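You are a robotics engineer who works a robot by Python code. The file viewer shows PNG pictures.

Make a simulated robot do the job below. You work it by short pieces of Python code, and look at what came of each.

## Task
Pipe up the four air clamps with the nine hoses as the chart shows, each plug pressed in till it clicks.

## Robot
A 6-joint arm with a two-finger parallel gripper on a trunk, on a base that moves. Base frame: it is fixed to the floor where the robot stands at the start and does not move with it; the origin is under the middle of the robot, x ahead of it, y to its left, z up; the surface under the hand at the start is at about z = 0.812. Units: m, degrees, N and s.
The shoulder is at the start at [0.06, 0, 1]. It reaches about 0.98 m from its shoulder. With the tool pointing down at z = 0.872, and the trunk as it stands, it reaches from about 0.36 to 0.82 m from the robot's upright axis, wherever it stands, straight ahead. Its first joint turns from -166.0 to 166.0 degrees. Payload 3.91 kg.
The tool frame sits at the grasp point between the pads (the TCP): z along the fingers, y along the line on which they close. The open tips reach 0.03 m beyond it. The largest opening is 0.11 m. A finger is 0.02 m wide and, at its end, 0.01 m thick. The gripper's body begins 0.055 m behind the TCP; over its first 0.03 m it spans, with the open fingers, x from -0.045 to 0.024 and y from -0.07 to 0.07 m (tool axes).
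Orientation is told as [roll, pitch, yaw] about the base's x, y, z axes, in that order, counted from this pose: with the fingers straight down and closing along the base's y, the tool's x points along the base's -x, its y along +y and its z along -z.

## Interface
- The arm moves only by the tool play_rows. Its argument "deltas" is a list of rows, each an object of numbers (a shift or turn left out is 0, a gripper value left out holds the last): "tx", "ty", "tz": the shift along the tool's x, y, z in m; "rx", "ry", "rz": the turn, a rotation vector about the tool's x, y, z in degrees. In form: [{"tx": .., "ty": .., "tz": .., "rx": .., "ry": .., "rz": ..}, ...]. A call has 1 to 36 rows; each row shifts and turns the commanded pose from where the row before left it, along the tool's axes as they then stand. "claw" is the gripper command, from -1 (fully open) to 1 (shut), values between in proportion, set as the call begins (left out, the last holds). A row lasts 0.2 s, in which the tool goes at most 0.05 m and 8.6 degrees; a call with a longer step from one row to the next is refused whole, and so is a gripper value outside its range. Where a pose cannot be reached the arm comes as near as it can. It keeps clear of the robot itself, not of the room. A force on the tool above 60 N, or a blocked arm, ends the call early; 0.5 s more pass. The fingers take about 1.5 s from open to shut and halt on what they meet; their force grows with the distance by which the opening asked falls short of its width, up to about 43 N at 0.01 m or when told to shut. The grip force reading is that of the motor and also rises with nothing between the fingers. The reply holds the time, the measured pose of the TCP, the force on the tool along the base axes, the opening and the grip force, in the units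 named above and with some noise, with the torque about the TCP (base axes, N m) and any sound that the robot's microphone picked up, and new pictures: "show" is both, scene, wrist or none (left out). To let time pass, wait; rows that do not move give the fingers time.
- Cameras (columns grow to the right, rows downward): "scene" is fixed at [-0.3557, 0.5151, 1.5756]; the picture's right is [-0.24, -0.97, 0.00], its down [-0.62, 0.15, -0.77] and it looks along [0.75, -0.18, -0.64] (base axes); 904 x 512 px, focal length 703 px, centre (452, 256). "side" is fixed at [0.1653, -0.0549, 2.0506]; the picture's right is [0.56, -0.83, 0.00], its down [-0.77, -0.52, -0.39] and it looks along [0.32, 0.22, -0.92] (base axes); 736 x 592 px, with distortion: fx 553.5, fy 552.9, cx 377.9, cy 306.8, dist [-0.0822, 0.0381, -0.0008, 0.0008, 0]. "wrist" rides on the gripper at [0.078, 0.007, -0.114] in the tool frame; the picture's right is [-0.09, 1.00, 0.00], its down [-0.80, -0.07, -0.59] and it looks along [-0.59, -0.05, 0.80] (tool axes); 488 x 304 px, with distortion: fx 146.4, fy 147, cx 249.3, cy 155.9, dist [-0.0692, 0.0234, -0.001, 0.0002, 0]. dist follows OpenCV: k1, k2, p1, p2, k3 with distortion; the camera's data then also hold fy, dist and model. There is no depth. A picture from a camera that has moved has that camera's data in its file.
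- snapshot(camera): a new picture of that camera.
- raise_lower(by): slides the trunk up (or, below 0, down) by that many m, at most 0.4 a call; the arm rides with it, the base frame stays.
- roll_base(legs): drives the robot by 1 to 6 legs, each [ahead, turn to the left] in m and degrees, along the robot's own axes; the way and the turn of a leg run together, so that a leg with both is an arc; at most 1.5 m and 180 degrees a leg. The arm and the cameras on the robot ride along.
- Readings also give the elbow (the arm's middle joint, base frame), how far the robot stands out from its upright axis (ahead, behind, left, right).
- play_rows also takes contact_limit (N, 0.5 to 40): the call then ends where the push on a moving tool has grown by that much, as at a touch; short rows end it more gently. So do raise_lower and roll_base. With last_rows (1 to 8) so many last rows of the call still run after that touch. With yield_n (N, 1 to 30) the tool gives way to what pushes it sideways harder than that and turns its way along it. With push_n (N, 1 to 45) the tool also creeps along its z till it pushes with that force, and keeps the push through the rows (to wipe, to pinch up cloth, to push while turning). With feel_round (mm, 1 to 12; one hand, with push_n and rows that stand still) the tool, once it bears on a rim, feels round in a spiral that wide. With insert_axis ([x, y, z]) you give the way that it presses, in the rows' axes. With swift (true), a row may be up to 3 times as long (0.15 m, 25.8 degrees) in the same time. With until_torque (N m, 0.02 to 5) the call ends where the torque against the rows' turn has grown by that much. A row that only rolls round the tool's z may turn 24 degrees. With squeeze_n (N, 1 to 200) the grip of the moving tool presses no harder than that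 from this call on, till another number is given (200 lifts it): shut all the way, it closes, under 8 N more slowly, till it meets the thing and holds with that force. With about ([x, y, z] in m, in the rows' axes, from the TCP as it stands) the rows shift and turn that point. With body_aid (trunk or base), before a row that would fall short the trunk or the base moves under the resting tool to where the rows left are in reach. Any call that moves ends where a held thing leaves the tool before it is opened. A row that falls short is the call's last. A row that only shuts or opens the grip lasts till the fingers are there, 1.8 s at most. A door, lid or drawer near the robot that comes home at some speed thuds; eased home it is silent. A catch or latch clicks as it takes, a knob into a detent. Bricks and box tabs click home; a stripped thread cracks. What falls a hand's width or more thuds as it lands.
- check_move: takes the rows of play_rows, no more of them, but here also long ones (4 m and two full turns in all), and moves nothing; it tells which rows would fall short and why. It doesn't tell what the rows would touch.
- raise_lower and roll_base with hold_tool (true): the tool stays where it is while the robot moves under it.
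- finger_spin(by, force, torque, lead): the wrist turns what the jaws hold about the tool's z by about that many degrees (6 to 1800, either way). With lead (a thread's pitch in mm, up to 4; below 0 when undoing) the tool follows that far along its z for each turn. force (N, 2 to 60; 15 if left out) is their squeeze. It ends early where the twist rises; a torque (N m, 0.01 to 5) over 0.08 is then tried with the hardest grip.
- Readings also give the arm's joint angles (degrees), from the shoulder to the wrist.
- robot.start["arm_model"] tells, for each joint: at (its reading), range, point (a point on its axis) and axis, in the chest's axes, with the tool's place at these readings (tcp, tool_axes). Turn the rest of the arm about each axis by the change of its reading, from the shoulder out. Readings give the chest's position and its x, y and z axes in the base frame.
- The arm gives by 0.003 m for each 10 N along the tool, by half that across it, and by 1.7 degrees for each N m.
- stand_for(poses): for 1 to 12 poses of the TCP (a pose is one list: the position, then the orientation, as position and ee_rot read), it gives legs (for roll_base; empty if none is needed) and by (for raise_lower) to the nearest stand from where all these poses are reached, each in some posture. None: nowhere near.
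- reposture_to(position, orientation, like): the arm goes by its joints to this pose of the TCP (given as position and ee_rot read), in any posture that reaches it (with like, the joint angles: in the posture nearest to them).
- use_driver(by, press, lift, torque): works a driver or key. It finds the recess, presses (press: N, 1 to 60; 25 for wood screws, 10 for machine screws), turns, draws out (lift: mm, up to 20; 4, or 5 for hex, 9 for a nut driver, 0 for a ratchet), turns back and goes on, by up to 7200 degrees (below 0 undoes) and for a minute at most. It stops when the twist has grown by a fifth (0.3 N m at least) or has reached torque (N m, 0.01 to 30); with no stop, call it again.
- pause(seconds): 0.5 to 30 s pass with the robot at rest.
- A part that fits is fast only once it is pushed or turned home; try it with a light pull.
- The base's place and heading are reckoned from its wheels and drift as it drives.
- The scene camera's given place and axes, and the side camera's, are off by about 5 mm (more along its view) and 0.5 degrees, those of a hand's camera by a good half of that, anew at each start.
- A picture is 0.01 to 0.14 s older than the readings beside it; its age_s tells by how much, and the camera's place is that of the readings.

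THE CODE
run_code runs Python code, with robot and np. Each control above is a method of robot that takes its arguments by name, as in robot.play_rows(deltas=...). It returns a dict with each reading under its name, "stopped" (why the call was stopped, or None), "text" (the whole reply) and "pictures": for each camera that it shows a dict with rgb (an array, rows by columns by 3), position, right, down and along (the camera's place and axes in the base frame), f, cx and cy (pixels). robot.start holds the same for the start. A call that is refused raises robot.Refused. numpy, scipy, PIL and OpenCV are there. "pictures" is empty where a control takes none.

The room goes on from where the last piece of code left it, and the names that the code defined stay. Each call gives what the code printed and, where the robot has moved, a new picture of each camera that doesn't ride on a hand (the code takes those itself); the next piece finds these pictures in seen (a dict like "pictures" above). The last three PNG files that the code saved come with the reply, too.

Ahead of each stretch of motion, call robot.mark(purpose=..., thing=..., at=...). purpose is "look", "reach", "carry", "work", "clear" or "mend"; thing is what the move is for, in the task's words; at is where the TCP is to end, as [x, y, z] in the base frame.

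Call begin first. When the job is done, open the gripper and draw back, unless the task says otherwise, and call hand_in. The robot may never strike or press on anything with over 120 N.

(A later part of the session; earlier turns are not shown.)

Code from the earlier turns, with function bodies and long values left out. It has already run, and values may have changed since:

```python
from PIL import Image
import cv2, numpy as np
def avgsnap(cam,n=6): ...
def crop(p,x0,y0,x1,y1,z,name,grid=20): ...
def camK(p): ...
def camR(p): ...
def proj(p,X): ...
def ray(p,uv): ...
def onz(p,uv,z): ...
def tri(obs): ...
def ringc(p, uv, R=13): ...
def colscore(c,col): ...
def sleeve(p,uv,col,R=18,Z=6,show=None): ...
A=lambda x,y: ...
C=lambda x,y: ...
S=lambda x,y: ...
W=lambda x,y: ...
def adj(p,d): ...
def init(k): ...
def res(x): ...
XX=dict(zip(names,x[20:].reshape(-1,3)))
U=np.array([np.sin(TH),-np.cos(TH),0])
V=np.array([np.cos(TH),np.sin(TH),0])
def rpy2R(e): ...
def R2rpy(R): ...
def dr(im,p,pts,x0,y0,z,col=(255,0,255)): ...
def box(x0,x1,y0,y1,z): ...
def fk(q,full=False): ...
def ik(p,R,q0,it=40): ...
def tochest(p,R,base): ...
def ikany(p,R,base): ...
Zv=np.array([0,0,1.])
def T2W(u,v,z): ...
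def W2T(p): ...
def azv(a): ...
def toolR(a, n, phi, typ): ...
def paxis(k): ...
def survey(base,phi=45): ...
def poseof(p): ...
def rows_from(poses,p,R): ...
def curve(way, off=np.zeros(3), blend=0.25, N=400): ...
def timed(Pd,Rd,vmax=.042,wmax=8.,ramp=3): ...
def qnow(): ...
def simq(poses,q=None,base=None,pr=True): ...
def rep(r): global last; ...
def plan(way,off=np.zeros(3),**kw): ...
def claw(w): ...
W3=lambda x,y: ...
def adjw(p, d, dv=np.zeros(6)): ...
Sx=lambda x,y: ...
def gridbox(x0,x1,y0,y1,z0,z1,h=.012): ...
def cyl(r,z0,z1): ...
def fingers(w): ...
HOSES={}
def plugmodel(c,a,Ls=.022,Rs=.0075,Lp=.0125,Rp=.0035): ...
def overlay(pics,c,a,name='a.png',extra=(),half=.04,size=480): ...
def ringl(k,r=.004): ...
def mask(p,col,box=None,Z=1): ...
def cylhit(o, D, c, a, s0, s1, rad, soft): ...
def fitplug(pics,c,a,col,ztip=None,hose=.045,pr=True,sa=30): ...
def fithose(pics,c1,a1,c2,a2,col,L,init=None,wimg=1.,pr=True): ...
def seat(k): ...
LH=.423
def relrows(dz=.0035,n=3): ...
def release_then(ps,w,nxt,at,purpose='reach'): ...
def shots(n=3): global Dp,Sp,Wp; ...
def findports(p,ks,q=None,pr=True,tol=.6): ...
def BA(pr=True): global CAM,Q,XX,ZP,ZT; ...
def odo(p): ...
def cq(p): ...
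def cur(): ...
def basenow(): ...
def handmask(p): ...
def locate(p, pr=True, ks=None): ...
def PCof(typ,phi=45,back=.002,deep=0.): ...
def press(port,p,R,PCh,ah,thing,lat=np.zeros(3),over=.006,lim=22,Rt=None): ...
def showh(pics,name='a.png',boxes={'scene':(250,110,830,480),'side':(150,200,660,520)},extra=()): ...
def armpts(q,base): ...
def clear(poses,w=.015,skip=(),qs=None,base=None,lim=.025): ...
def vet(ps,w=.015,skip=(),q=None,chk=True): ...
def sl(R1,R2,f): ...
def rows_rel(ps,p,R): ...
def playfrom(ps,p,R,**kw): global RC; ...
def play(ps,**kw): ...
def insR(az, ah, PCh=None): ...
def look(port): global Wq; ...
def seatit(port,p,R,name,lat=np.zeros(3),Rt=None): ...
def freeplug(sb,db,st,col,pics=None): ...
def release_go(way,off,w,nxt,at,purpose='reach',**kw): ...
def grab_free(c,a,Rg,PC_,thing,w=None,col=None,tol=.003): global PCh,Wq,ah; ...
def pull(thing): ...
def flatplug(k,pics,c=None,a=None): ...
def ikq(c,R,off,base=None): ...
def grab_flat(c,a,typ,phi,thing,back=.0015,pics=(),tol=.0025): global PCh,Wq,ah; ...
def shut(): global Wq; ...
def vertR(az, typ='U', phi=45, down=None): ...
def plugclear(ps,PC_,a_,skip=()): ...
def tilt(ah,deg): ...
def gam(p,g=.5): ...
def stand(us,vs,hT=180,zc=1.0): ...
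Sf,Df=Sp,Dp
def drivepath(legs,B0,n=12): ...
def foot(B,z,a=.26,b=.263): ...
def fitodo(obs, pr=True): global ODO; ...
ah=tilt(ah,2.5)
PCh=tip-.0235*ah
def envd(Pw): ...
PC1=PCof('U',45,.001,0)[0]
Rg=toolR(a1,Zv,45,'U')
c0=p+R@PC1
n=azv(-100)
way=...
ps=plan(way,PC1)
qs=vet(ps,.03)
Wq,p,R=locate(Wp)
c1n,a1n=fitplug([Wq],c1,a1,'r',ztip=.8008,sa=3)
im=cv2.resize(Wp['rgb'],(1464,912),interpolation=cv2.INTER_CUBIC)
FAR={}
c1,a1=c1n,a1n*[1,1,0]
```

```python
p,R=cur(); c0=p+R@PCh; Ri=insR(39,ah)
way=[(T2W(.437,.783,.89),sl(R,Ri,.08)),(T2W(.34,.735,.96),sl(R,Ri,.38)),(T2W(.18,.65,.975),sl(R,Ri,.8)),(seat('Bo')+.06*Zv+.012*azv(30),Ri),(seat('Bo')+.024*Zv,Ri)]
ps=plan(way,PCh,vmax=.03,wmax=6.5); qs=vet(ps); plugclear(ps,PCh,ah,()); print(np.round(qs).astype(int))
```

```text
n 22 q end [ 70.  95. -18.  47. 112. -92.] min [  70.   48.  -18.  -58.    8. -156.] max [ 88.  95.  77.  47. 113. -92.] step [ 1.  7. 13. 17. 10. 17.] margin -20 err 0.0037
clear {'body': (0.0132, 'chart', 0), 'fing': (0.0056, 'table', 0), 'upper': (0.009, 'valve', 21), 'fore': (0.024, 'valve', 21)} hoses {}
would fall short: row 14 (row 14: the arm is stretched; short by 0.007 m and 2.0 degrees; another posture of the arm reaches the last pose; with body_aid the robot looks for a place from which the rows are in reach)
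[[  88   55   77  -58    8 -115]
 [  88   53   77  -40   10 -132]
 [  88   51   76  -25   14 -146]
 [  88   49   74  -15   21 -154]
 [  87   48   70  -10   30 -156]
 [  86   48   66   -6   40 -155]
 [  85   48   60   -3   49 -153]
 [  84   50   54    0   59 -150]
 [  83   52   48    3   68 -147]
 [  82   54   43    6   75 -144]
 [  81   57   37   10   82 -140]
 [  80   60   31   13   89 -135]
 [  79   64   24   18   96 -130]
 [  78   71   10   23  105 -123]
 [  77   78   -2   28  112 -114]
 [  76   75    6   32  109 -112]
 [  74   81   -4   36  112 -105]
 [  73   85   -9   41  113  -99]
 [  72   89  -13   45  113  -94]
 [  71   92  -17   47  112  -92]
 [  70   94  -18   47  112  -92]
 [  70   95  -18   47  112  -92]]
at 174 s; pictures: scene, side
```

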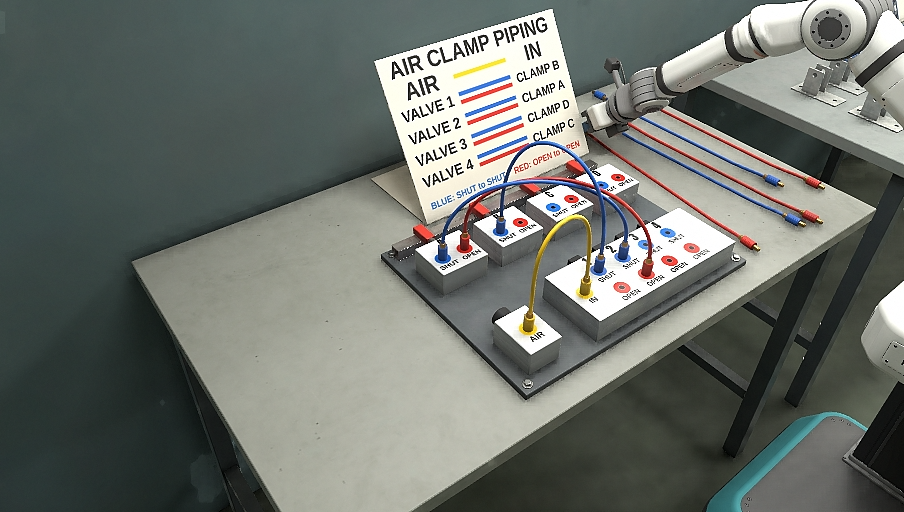

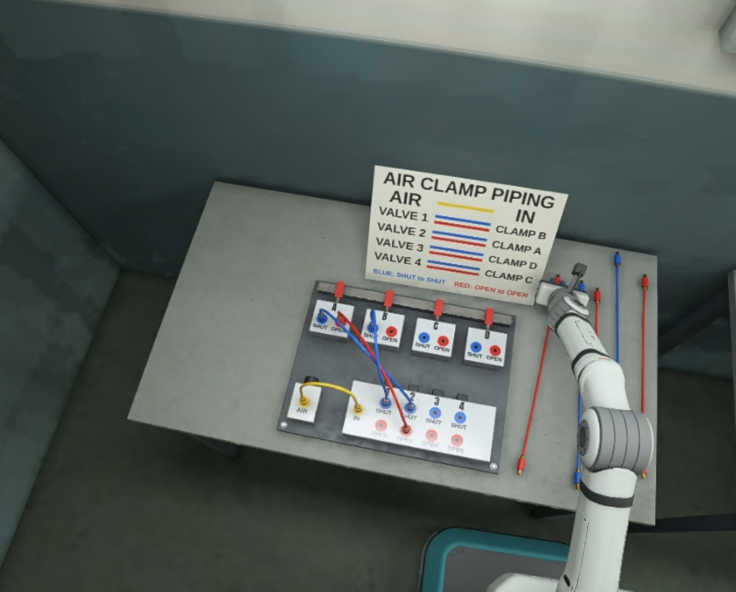

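```python
Ri=insR(36,ah)
way=[(T2W(.435,.78,.885),sl(R,Ri,.08)),(T2W(.33,.72,.935),sl(R,Ri,.33)),(T2W(.175,.62,.94),sl(R,Ri,.7)),(seat('Bo')+.055*Zv+.015*azv(15),Ri),(seat('Bo')+.024*Zv,Ri)]
ps=plan(way,PCh,vmax=.03,wmax=6.5); qs=vet(ps); plugclear(ps,PCh,ah,()); print(np.round(qs[:,2]).astype(int))
print([ (round(np.linalg.norm((p_+R_@PCh-XX['r2n'])[:2]),3),int(np.degrees(np.arcsin(-(R_@ah)[2])))) for p_,R_ in ps[::2]])
```

```text
n 21 q end [  70.   64.   45.   44.   86. -113.] min [  70.   46.   45.  -58.    8. -153.] max [  88.   64.   77.   44.   88. -113.] step [ 2.  2.  3. 17.  8. 16.] margin 19 err 0.0
clear {'body': (0.0133, 'chart', 0), 'fing': (0.0054, 'table', 0)} hoses {}
every row is in reach
[77 77 76 75 73 70 68 64 62 59 57 55 53 52 50 48 46 45 45 45 45]
[(np.float64(0.457), 0), (np.float64(0.45), 4), (np.float64(0.427), 12), (np.float64(0.401), 22), (np.float64(0.378), 33), (np.float64(0.361), 44), (np.float64(0.355), 56), (np.float64(0.363), 68), (np.float64(0.379), 79), (np.float64(0.4), 89), (np.float64(0.407), 90)]
at 174 s; pictures: scene, side
```

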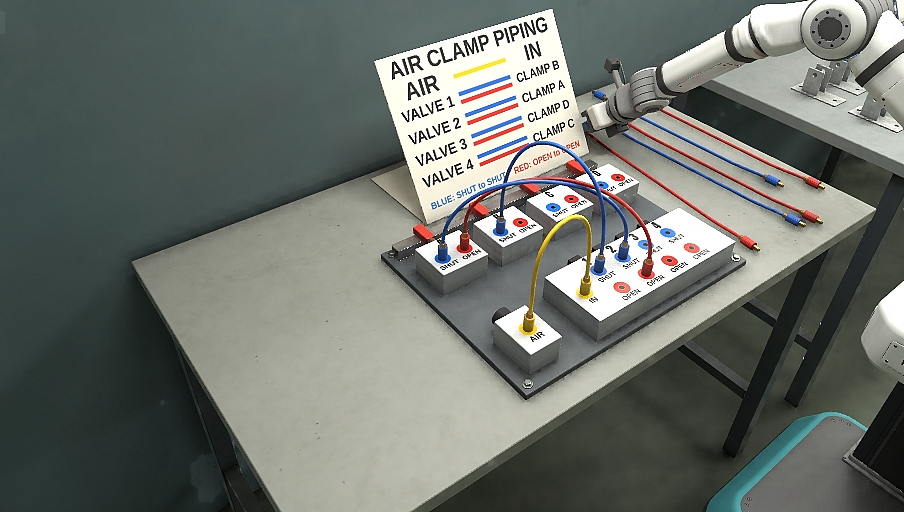

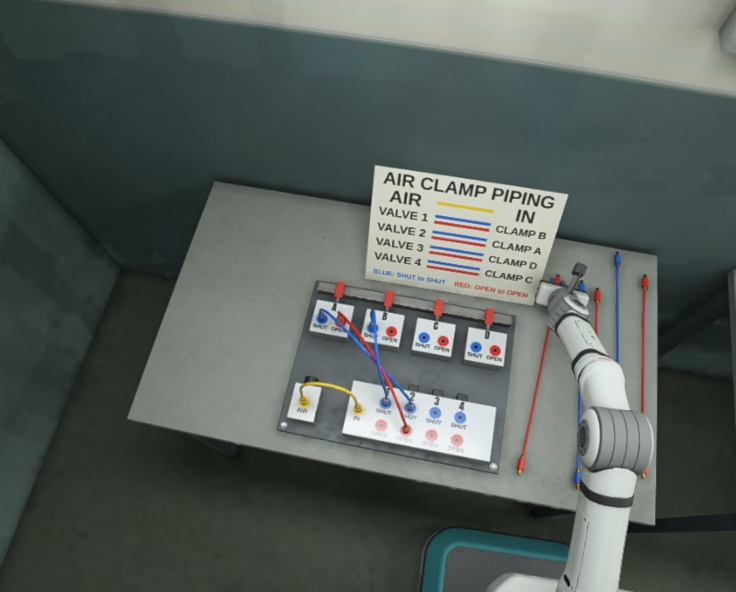

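```python
way=[(T2W(.437,.785,.885),sl(R,Ri,.08)),(T2W(.33,.735,.935),sl(R,Ri,.33)),(T2W(.175,.632,.94),sl(R,Ri,.7)),(seat('Bo')+.055*Zv+.015*azv(15),Ri),(seat('Bo')+.024*Zv,Ri)]
ps=plan(way,PCh,vmax=.03,wmax=6.5,ramp=4); qs=vet(ps,chk=False)
t=robot.check_move(deltas=rows_from(ps,*cur()))['text']; print(t)
if 'every row' in t:
    robot.mark(purpose='carry',thing='red hose to clamp B OPEN',at=[float(x) for x in ps[-1][0]])
    play(ps); p,R=look('Bo')
```

```text
n 22 q end [  70.   64.   45.   44.   86. -113.] min [  70.   48.   44.  -60.    8. -154.] max [  88.   64.   77.   44.   88. -113.] step [ 2.  2.  4. 15.  8. 14.] margin 18 err 0.0
clear {'body': (0.0121, 'chart', 0), 'fing': (0.0036, 'chart', 5)} hoses {}
every row is in reach
stop: None | t 178.9 | tcp(T) [0.0755 0.5822 0.9097] rpy [  0.8 -45.1 148.3] | F [0.1, 0.2, -0.6] | w 0.0143 42.6 | q [  70.3   64.1   45.    43.3   86.5 -112.8] zc 1.0001
   ["joints allow a turn about the tool's z of: [280.0, -60.0]"]
rings ['Bo', 'Cs', '3s', '3o'] d(T) mm [ 0.4  0.8 -0.6] deg [-0.13  0.03 -0.06] res 0.27
plug-seat [0.0019 0.0007 0.0211] axis [ 0.0091 -0.0078 -0.9999]
at 179 s; pictures: scene, side, a.png, b.png
```

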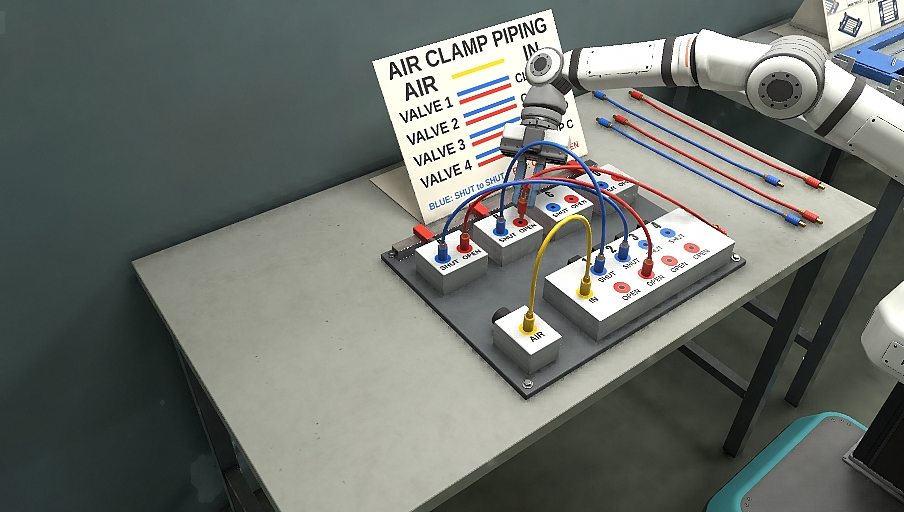

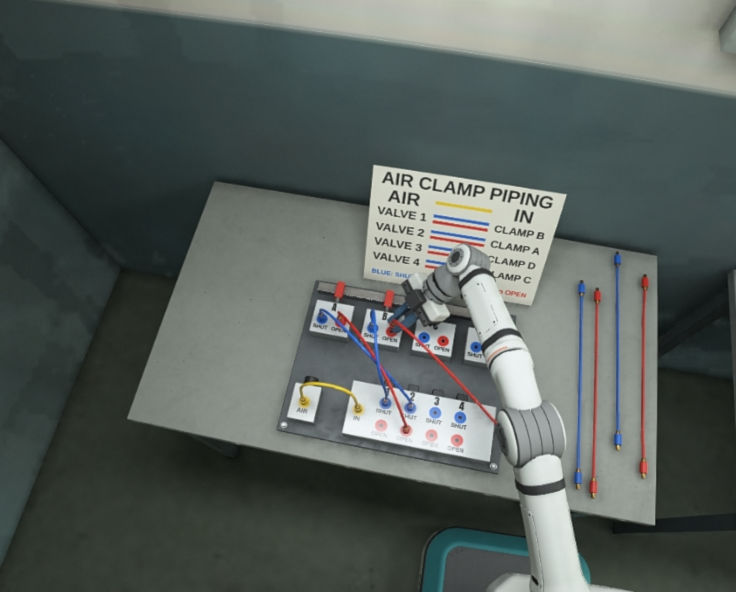

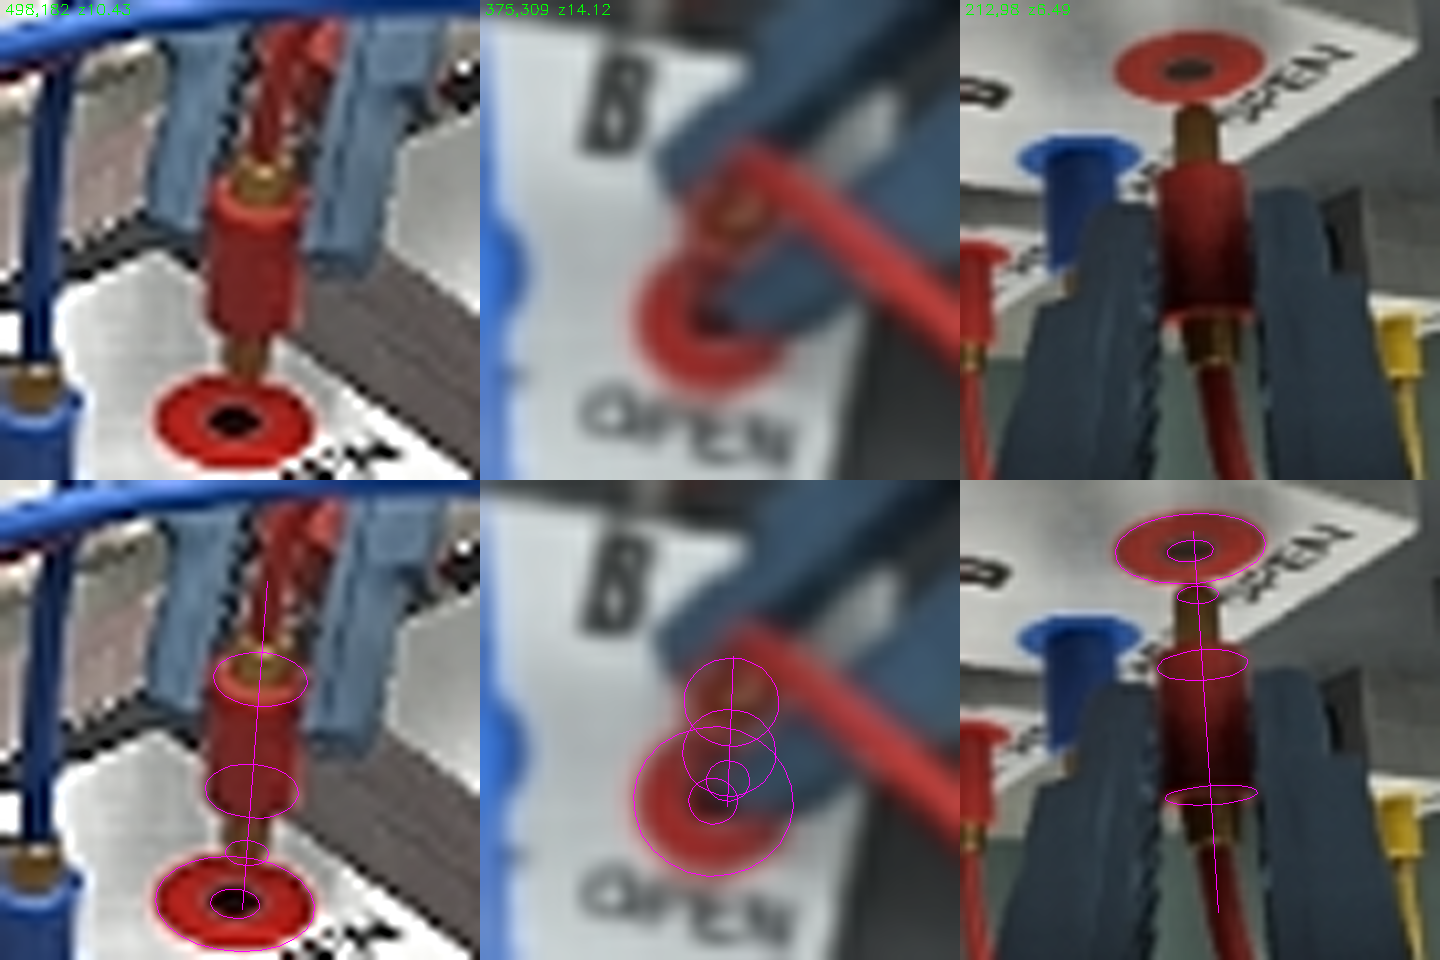

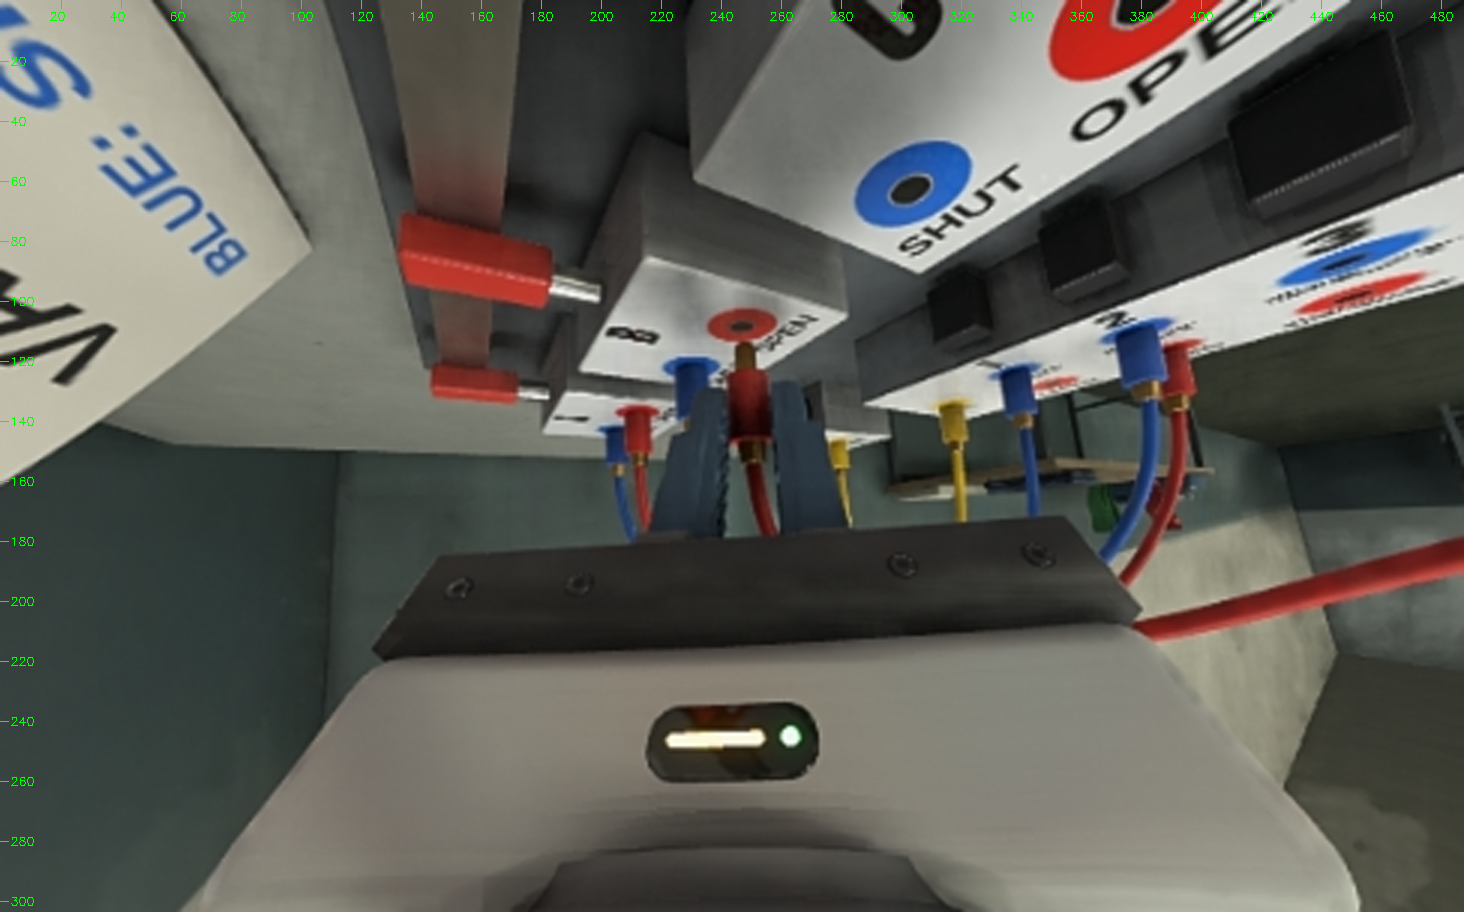

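```python
Sold=Sf
seatit('Bo',p,R,'red plug into clamp B OPEN')
ims=[]
for P_,Q_,bx in((Sf,Sp,(355,0,615,235)),(Df,Dp,(340,150,600,320))):
    ims.append(np.hstack([cv2.resize(X_['rgb'][bx[1]:bx[3],bx[0]:bx[2]],None,fx=3.4,fy=3.4,interpolation=cv2.INTER_CUBIC) for X_ in(P_,Q_)]))
Image.fromarray(np.vstack(ims)).save('b.png')
print({k:(np.round(proj(cq(Sp),XX[k])[0],1),np.round(proj(cq(Dp),XX[k])[0],1)) for k in('Cbl','Cbr','Ctl','Ctr')})
```

```text
stop: None | t 180.7 | tcp(T) [0.0739 0.5817 0.8893] rpy [  0.  -45.9 148.7] | F [0.7, 4.0, 12.0] | w 0.0143 43.0 | q [  70.3   65.4   45.9   44.2   84.8 -114.7] zc 1.0002
   ["joints allow a turn about the tool's z of: [280.0, -50.0]", 'heard: snap']
still to go mm 0.6 torque [0.24, 0.22, 0.0]
stop: None | t 181.6 | tcp(T) [0.0735 0.582  0.8896] rpy [  0.6 -45.1 148.3] | F [-0.2, 2.1, -3.7] | w 0.0143 42.8 | q [  70.2   65.1   46.1   43.6   84.7 -114.3] zc 1.0
   ['mean force: [1.72, 1.99, -2.87]', "joints allow a turn about the tool's z of: [280.0, -50.0]"]
rings ['Cs'] d(T) mm [ 0.4  0.1 -0.5] deg [ 0. -0.  0.] res 0.01
SNAP [-0.0004  0.0001  0.0008]
{'Cbl': (array([426.2, 222.6]), array([364.9, 277.2])), 'Cbr': (array([588.2, 151.4]), array([532.8, 304.6])), 'Ctl': (array([373.8,  60.4]), array([374.6, 165.2])), 'Ctr': (array([551.4,   8. ]), array([567.5, 194.1]))}
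at 182 s; pictures: scene, side, a.png, b.png
```

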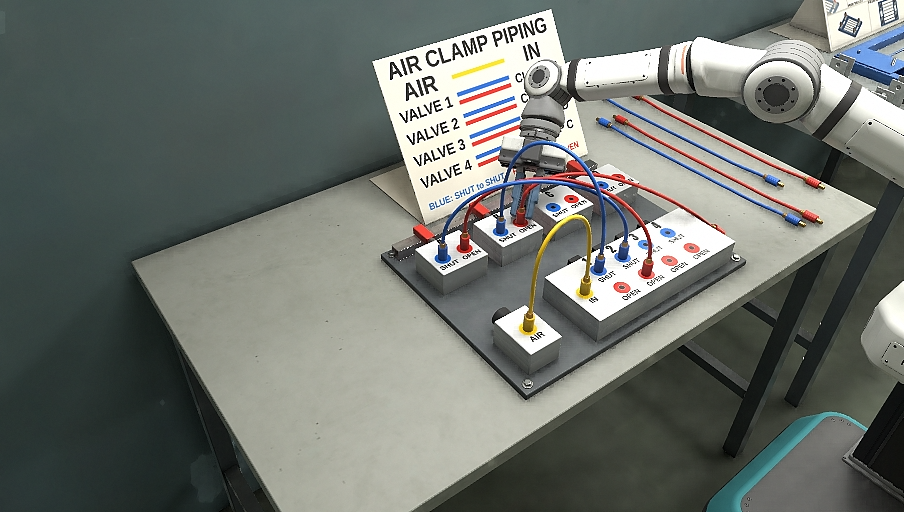

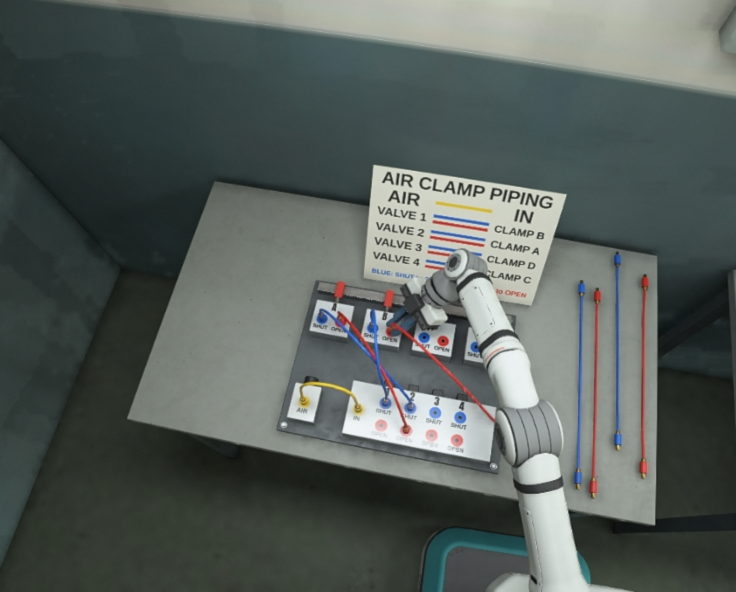

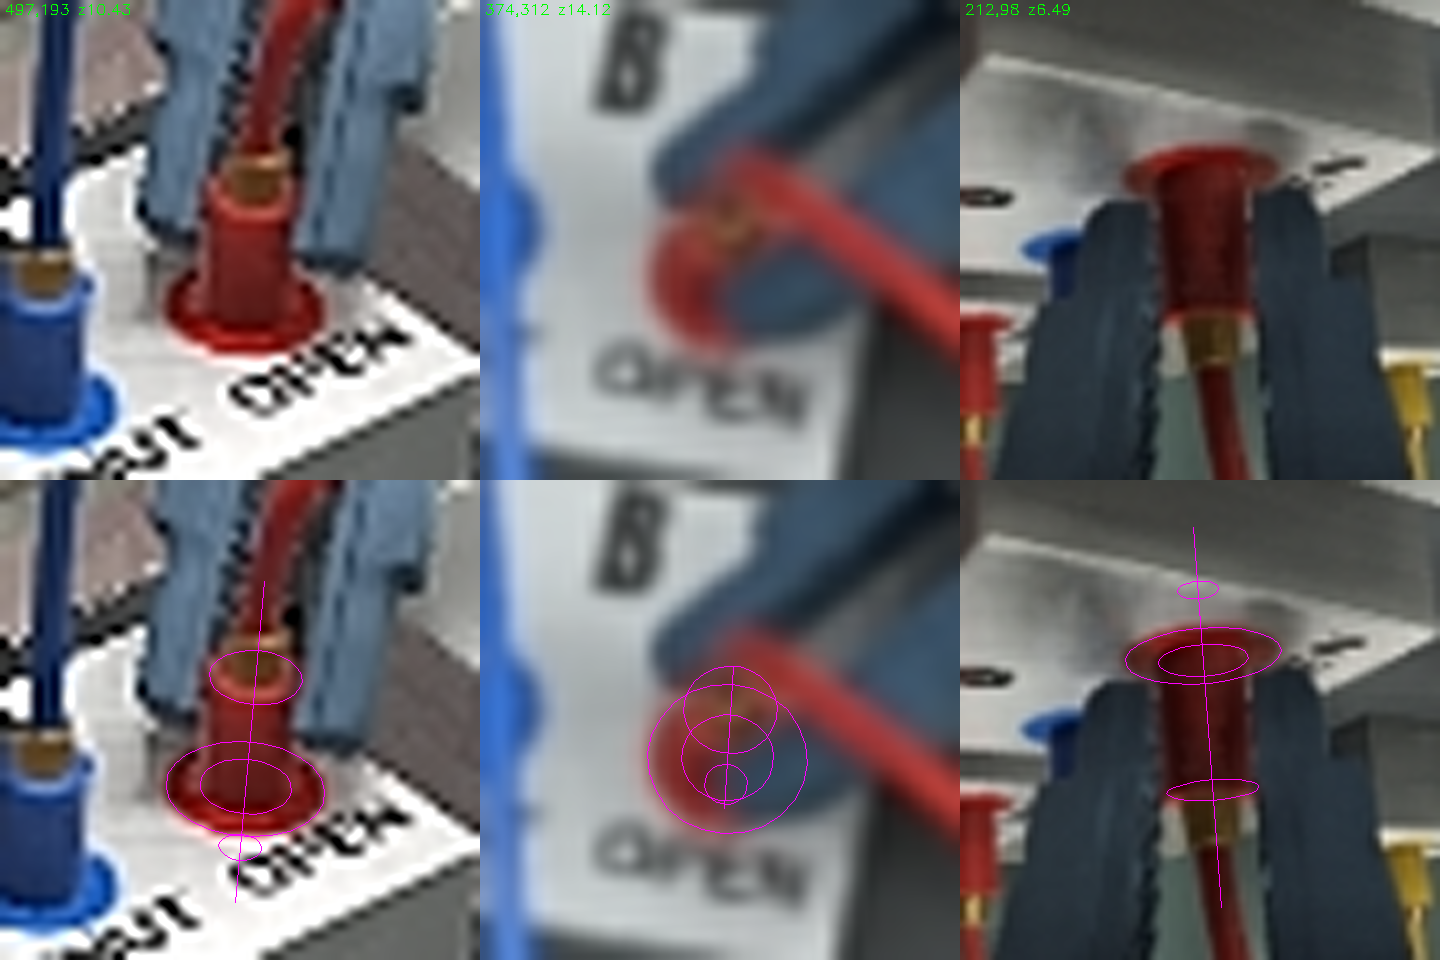

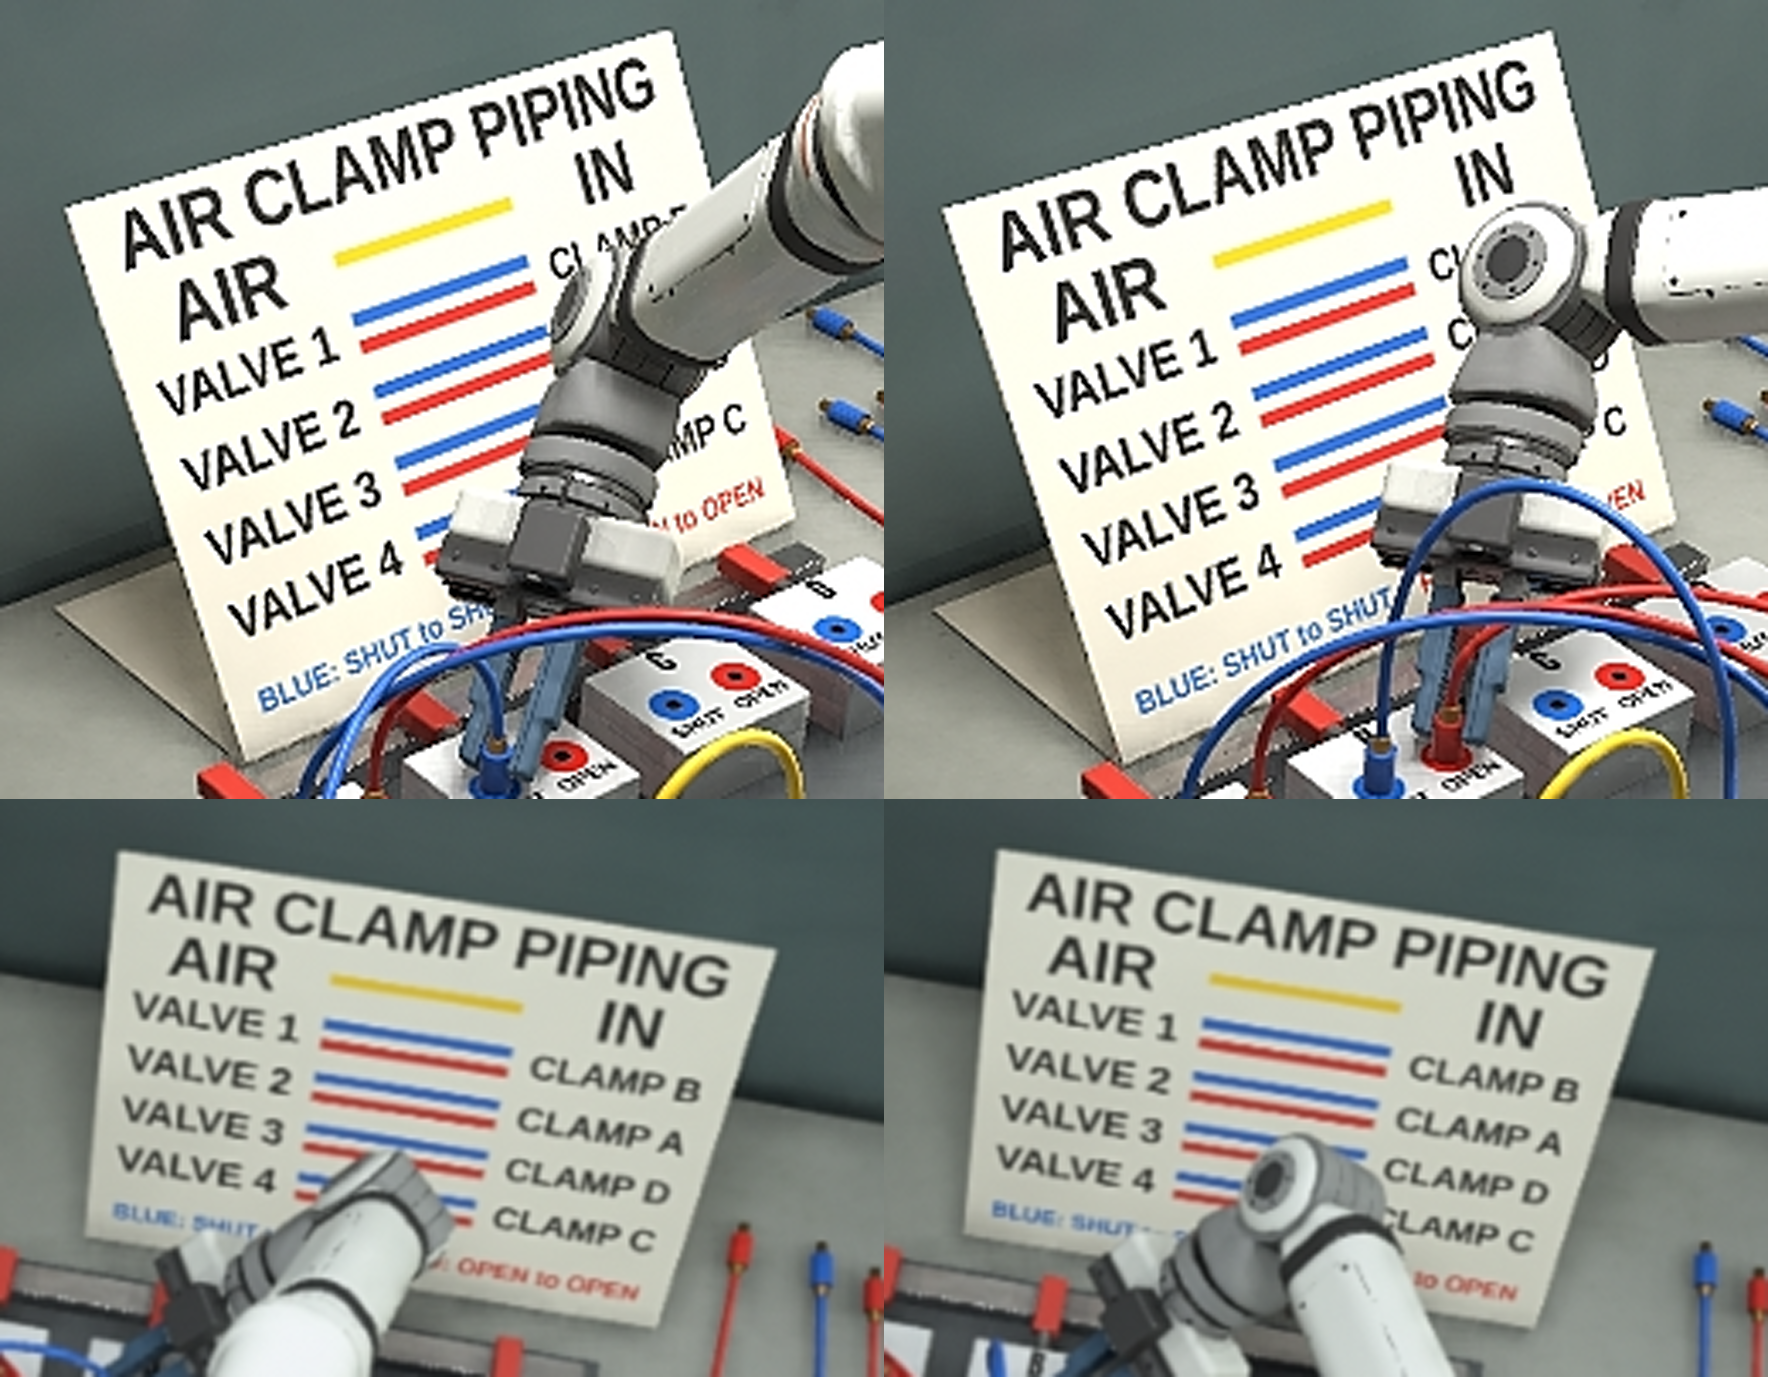

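```python
for k in('Cbl','Cbr','Ctl','Ctr'): XX[k]=XX[k]-.004*U
p,R=cur(); robot.mark(purpose='work',thing='light pull on red plug in clamp B OPEN',at=[float(x) for x in p])
playfrom([(p+Zv*.002,R)]*3,p,R)
shots(); crop(Sp,660,185,780,285,11,'a.png'); crop(Dp,440,370,560,490,10,'b.png')
```

```text
stop: None | t 182.3 | tcp(T) [0.0741 0.5799 0.8905] rpy [  0.6 -44.8 148.4] | F [1.7, 2.2, -8.9] | w 0.0143 43.3 | q [  70.1   65.    46.2   43.2   84.6 -114.1] zc 0.9991
   ['mean force: [1.29, 2.12, -8.03]', "joints allow a turn about the tool's z of: [280.0, -50.0]"]
at 182 s; pictures: scene, side, a.png, b.png
```

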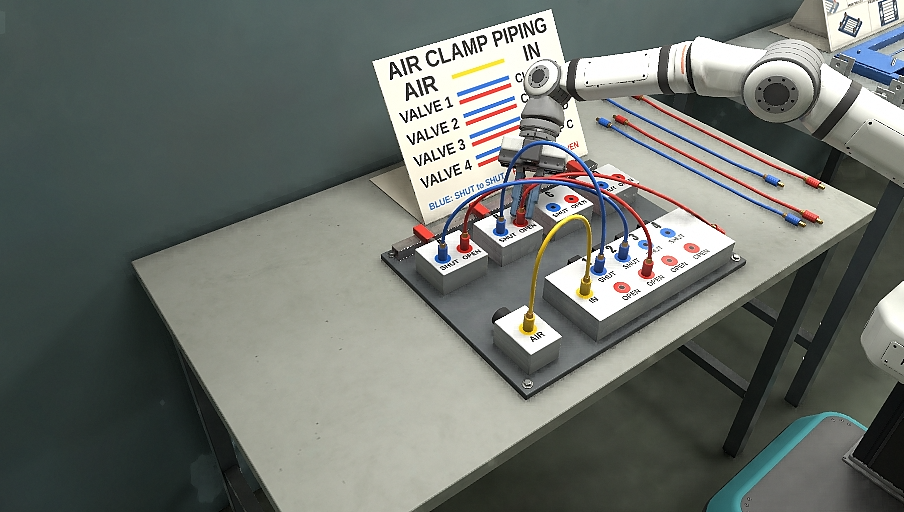

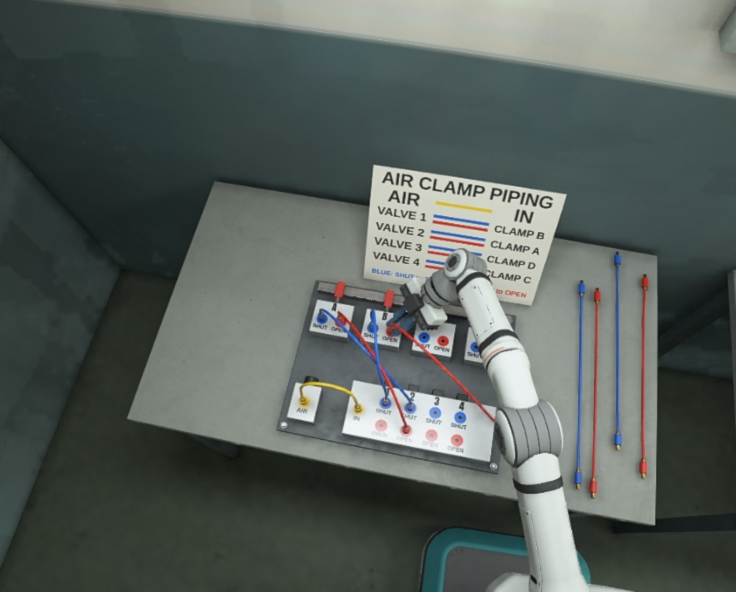

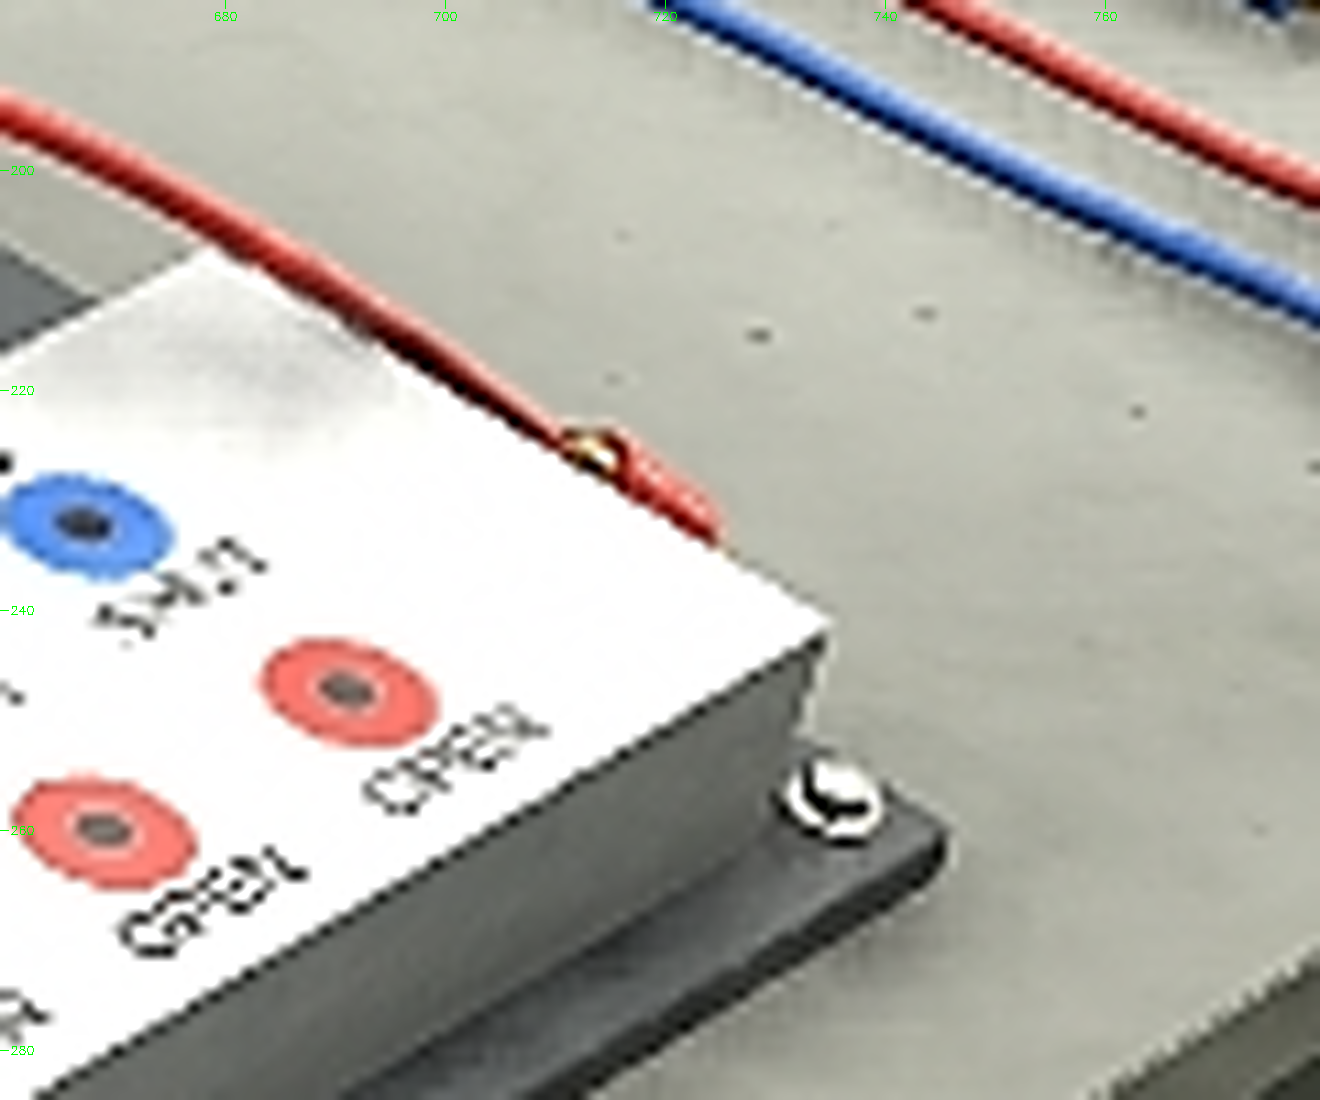

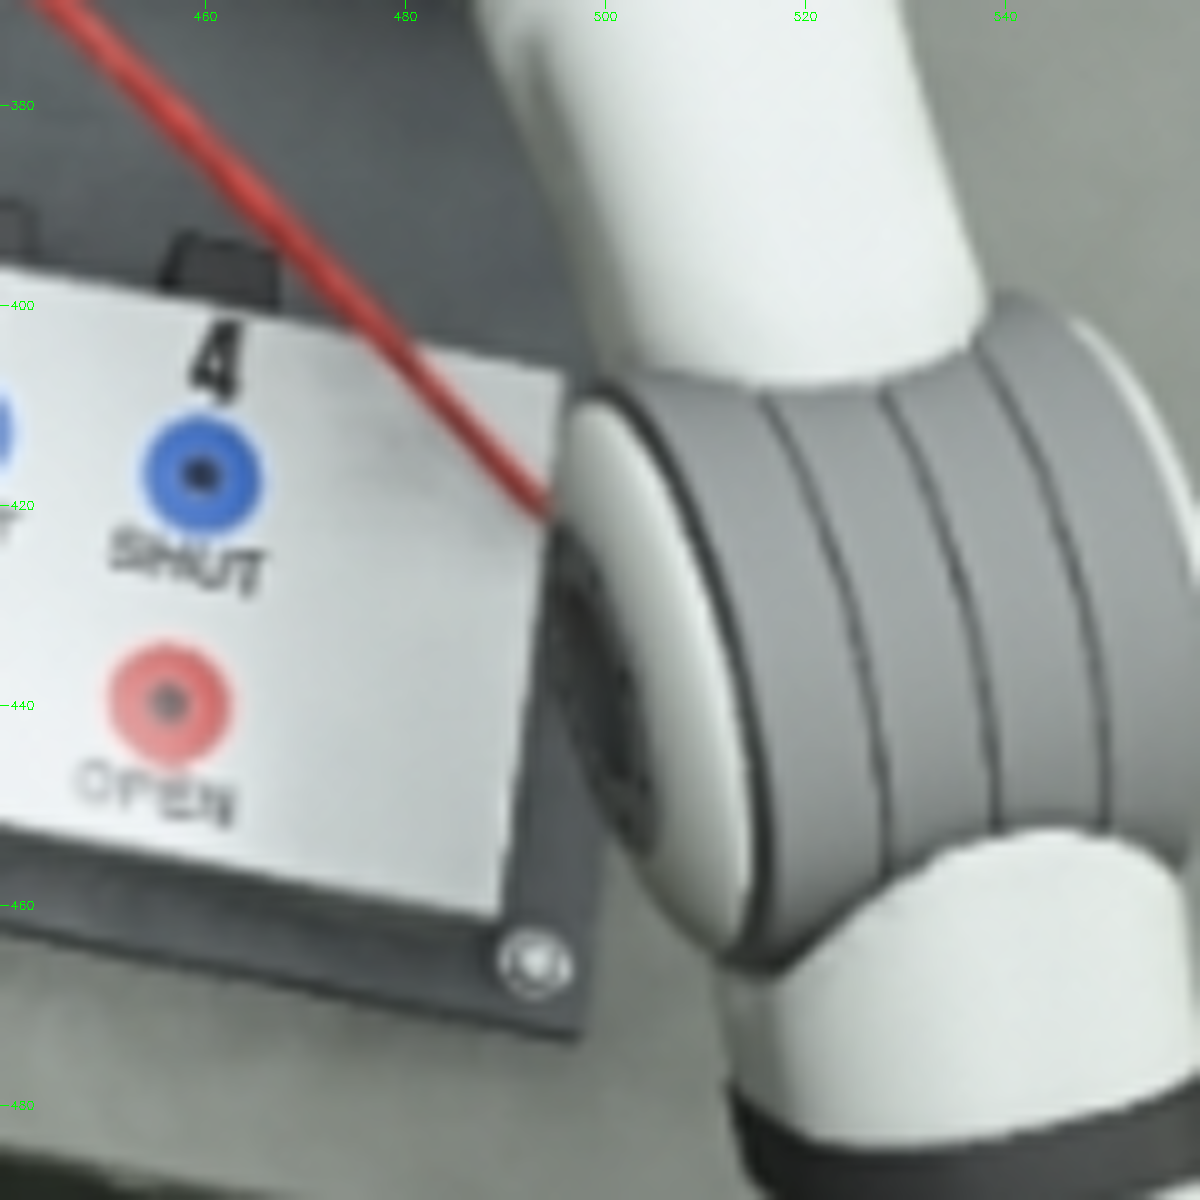

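```python
best=None
for t in np.arange(0,30,.25):
    db=np.array([494,421.])+t*np.array([.69,.73]); b_,e=tri([(cq(Sp),(714.5,227.5)),(cq(Dp),db)]); er=np.abs(np.concatenate(e)).sum()
    if best is None or er<best[0]: best=(er,t,b_)
print(best[0],best[1],W2T(best[2])); b_=best[2]
bb=None
for s_ in np.arange(0,60,.5):
    h_,e=tri([(cq(Sp),np.array([710,224.5])-s_*np.array([.855,.52])),(cq(Dp),(487,413.5))]); er=np.abs(np.concatenate(e)).sum()
    if bb is None or er<bb[0]: bb=(er,s_,h_)
print(bb[0],W2T(bb[2])); a2=(b_-bb[2])/np.linalg.norm(b_-bb[2]); print(W2T(a2),np.degrees(np.arctan2(a2@V,a2@U)),np.degrees(np.arcsin(-a2[2])))
c2=b_+.011*a2
HOSES['r2']=fithose([Sp,Dp],seat('Bo'),-Zv,c2,a2,'r',LH); showh([Sp,Dp],'a.png')
for typ in'UT':
  for phi in(45,50,55):
    PC2=PCof(typ,phi,.001,.005)[0]; Rg=toolR(a2,Zv,phi,typ); print(typ,phi,ikq(c2,Rg,PC2),end=' '); clear([(c2-Rg@PC2,Rg)],.03,skip=('r2',))
  for az in(-100,-110):
    Ri=toolR(-Zv,azv(az),50,typ); print('1o',typ,az,ikq(seat('1o'),Ri,PC2),end=' '); clear([(seat('1o')-Ri@PC2,Ri)],.03,skip=('r2',))
```

```text
0.0 22.0 [0.3576 0.3866 0.8259]
0.0 [0.2954 0.4175 0.8749]
[ 0.7313 -0.3638 -0.577 ] -26.44660367853102 35.23642940189748
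apex [0.1254 0.5131 0.9625] len 0.423
U 45 (array([ 74.,  26., 122., -11.,  39., -36.]), 25) clear {'body': (0.0375, 'valve', 0), 'fing': (0.0008, 'board', 0)} hoses {}
U 50 (array([ 76.,  25., 124.,  -6.,  34., -42.]), 23) clear {'fing': (0.0012, 'board', 0)} hoses {}
U 55 (array([ 78.,  23., 127.,   0.,  30., -49.]), 20) clear {'fing': (0.002, 'board', 0)} hoses {}
1o U -100 (array([ 27.,  32., 117., -78.,  49., 139.]), 30) clear {'fing': (0.0022, 'valve', 0)} hoses {('r1', 'fing'): (0.024, 0)}
1o U -110 (array([ 27.,  35., 111., -68.,  56., 138.]), 34) clear {'fing': (0.0022, 'valve', 0)} hoses {}
T 45 (array([ 74.,  26., 122., -11.,  39., 144.]), 25) clear {'body': (0.0375, 'valve', 0), 'fing': (0.0008, 'board', 0)} hoses {}
T 50 (array([ 76.,  25., 124.,  -6.,  34., 138.]), 23) clear {'fing': (0.0012, 'board', 0)} hoses {}
T 55 (array([ 78.,  23., 127.,   0.,  30., 131.]), 20) clear {'fing': (0.002, 'board', 0)} hoses {}
1o T -100 (array([ 27.,  32., 117., -78.,  49., -41.]), 30) clear {'fing': (0.0022, 'valve', 0)} hoses {('r1', 'fing'): (0.024, 0)}
1o T -110 (array([ 27.,  35., 111., -68.,  55., -42.]), 36) clear {'fing': (0.0022, 'valve', 0)} hoses {}
at 182 s; pictures: a.png
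```

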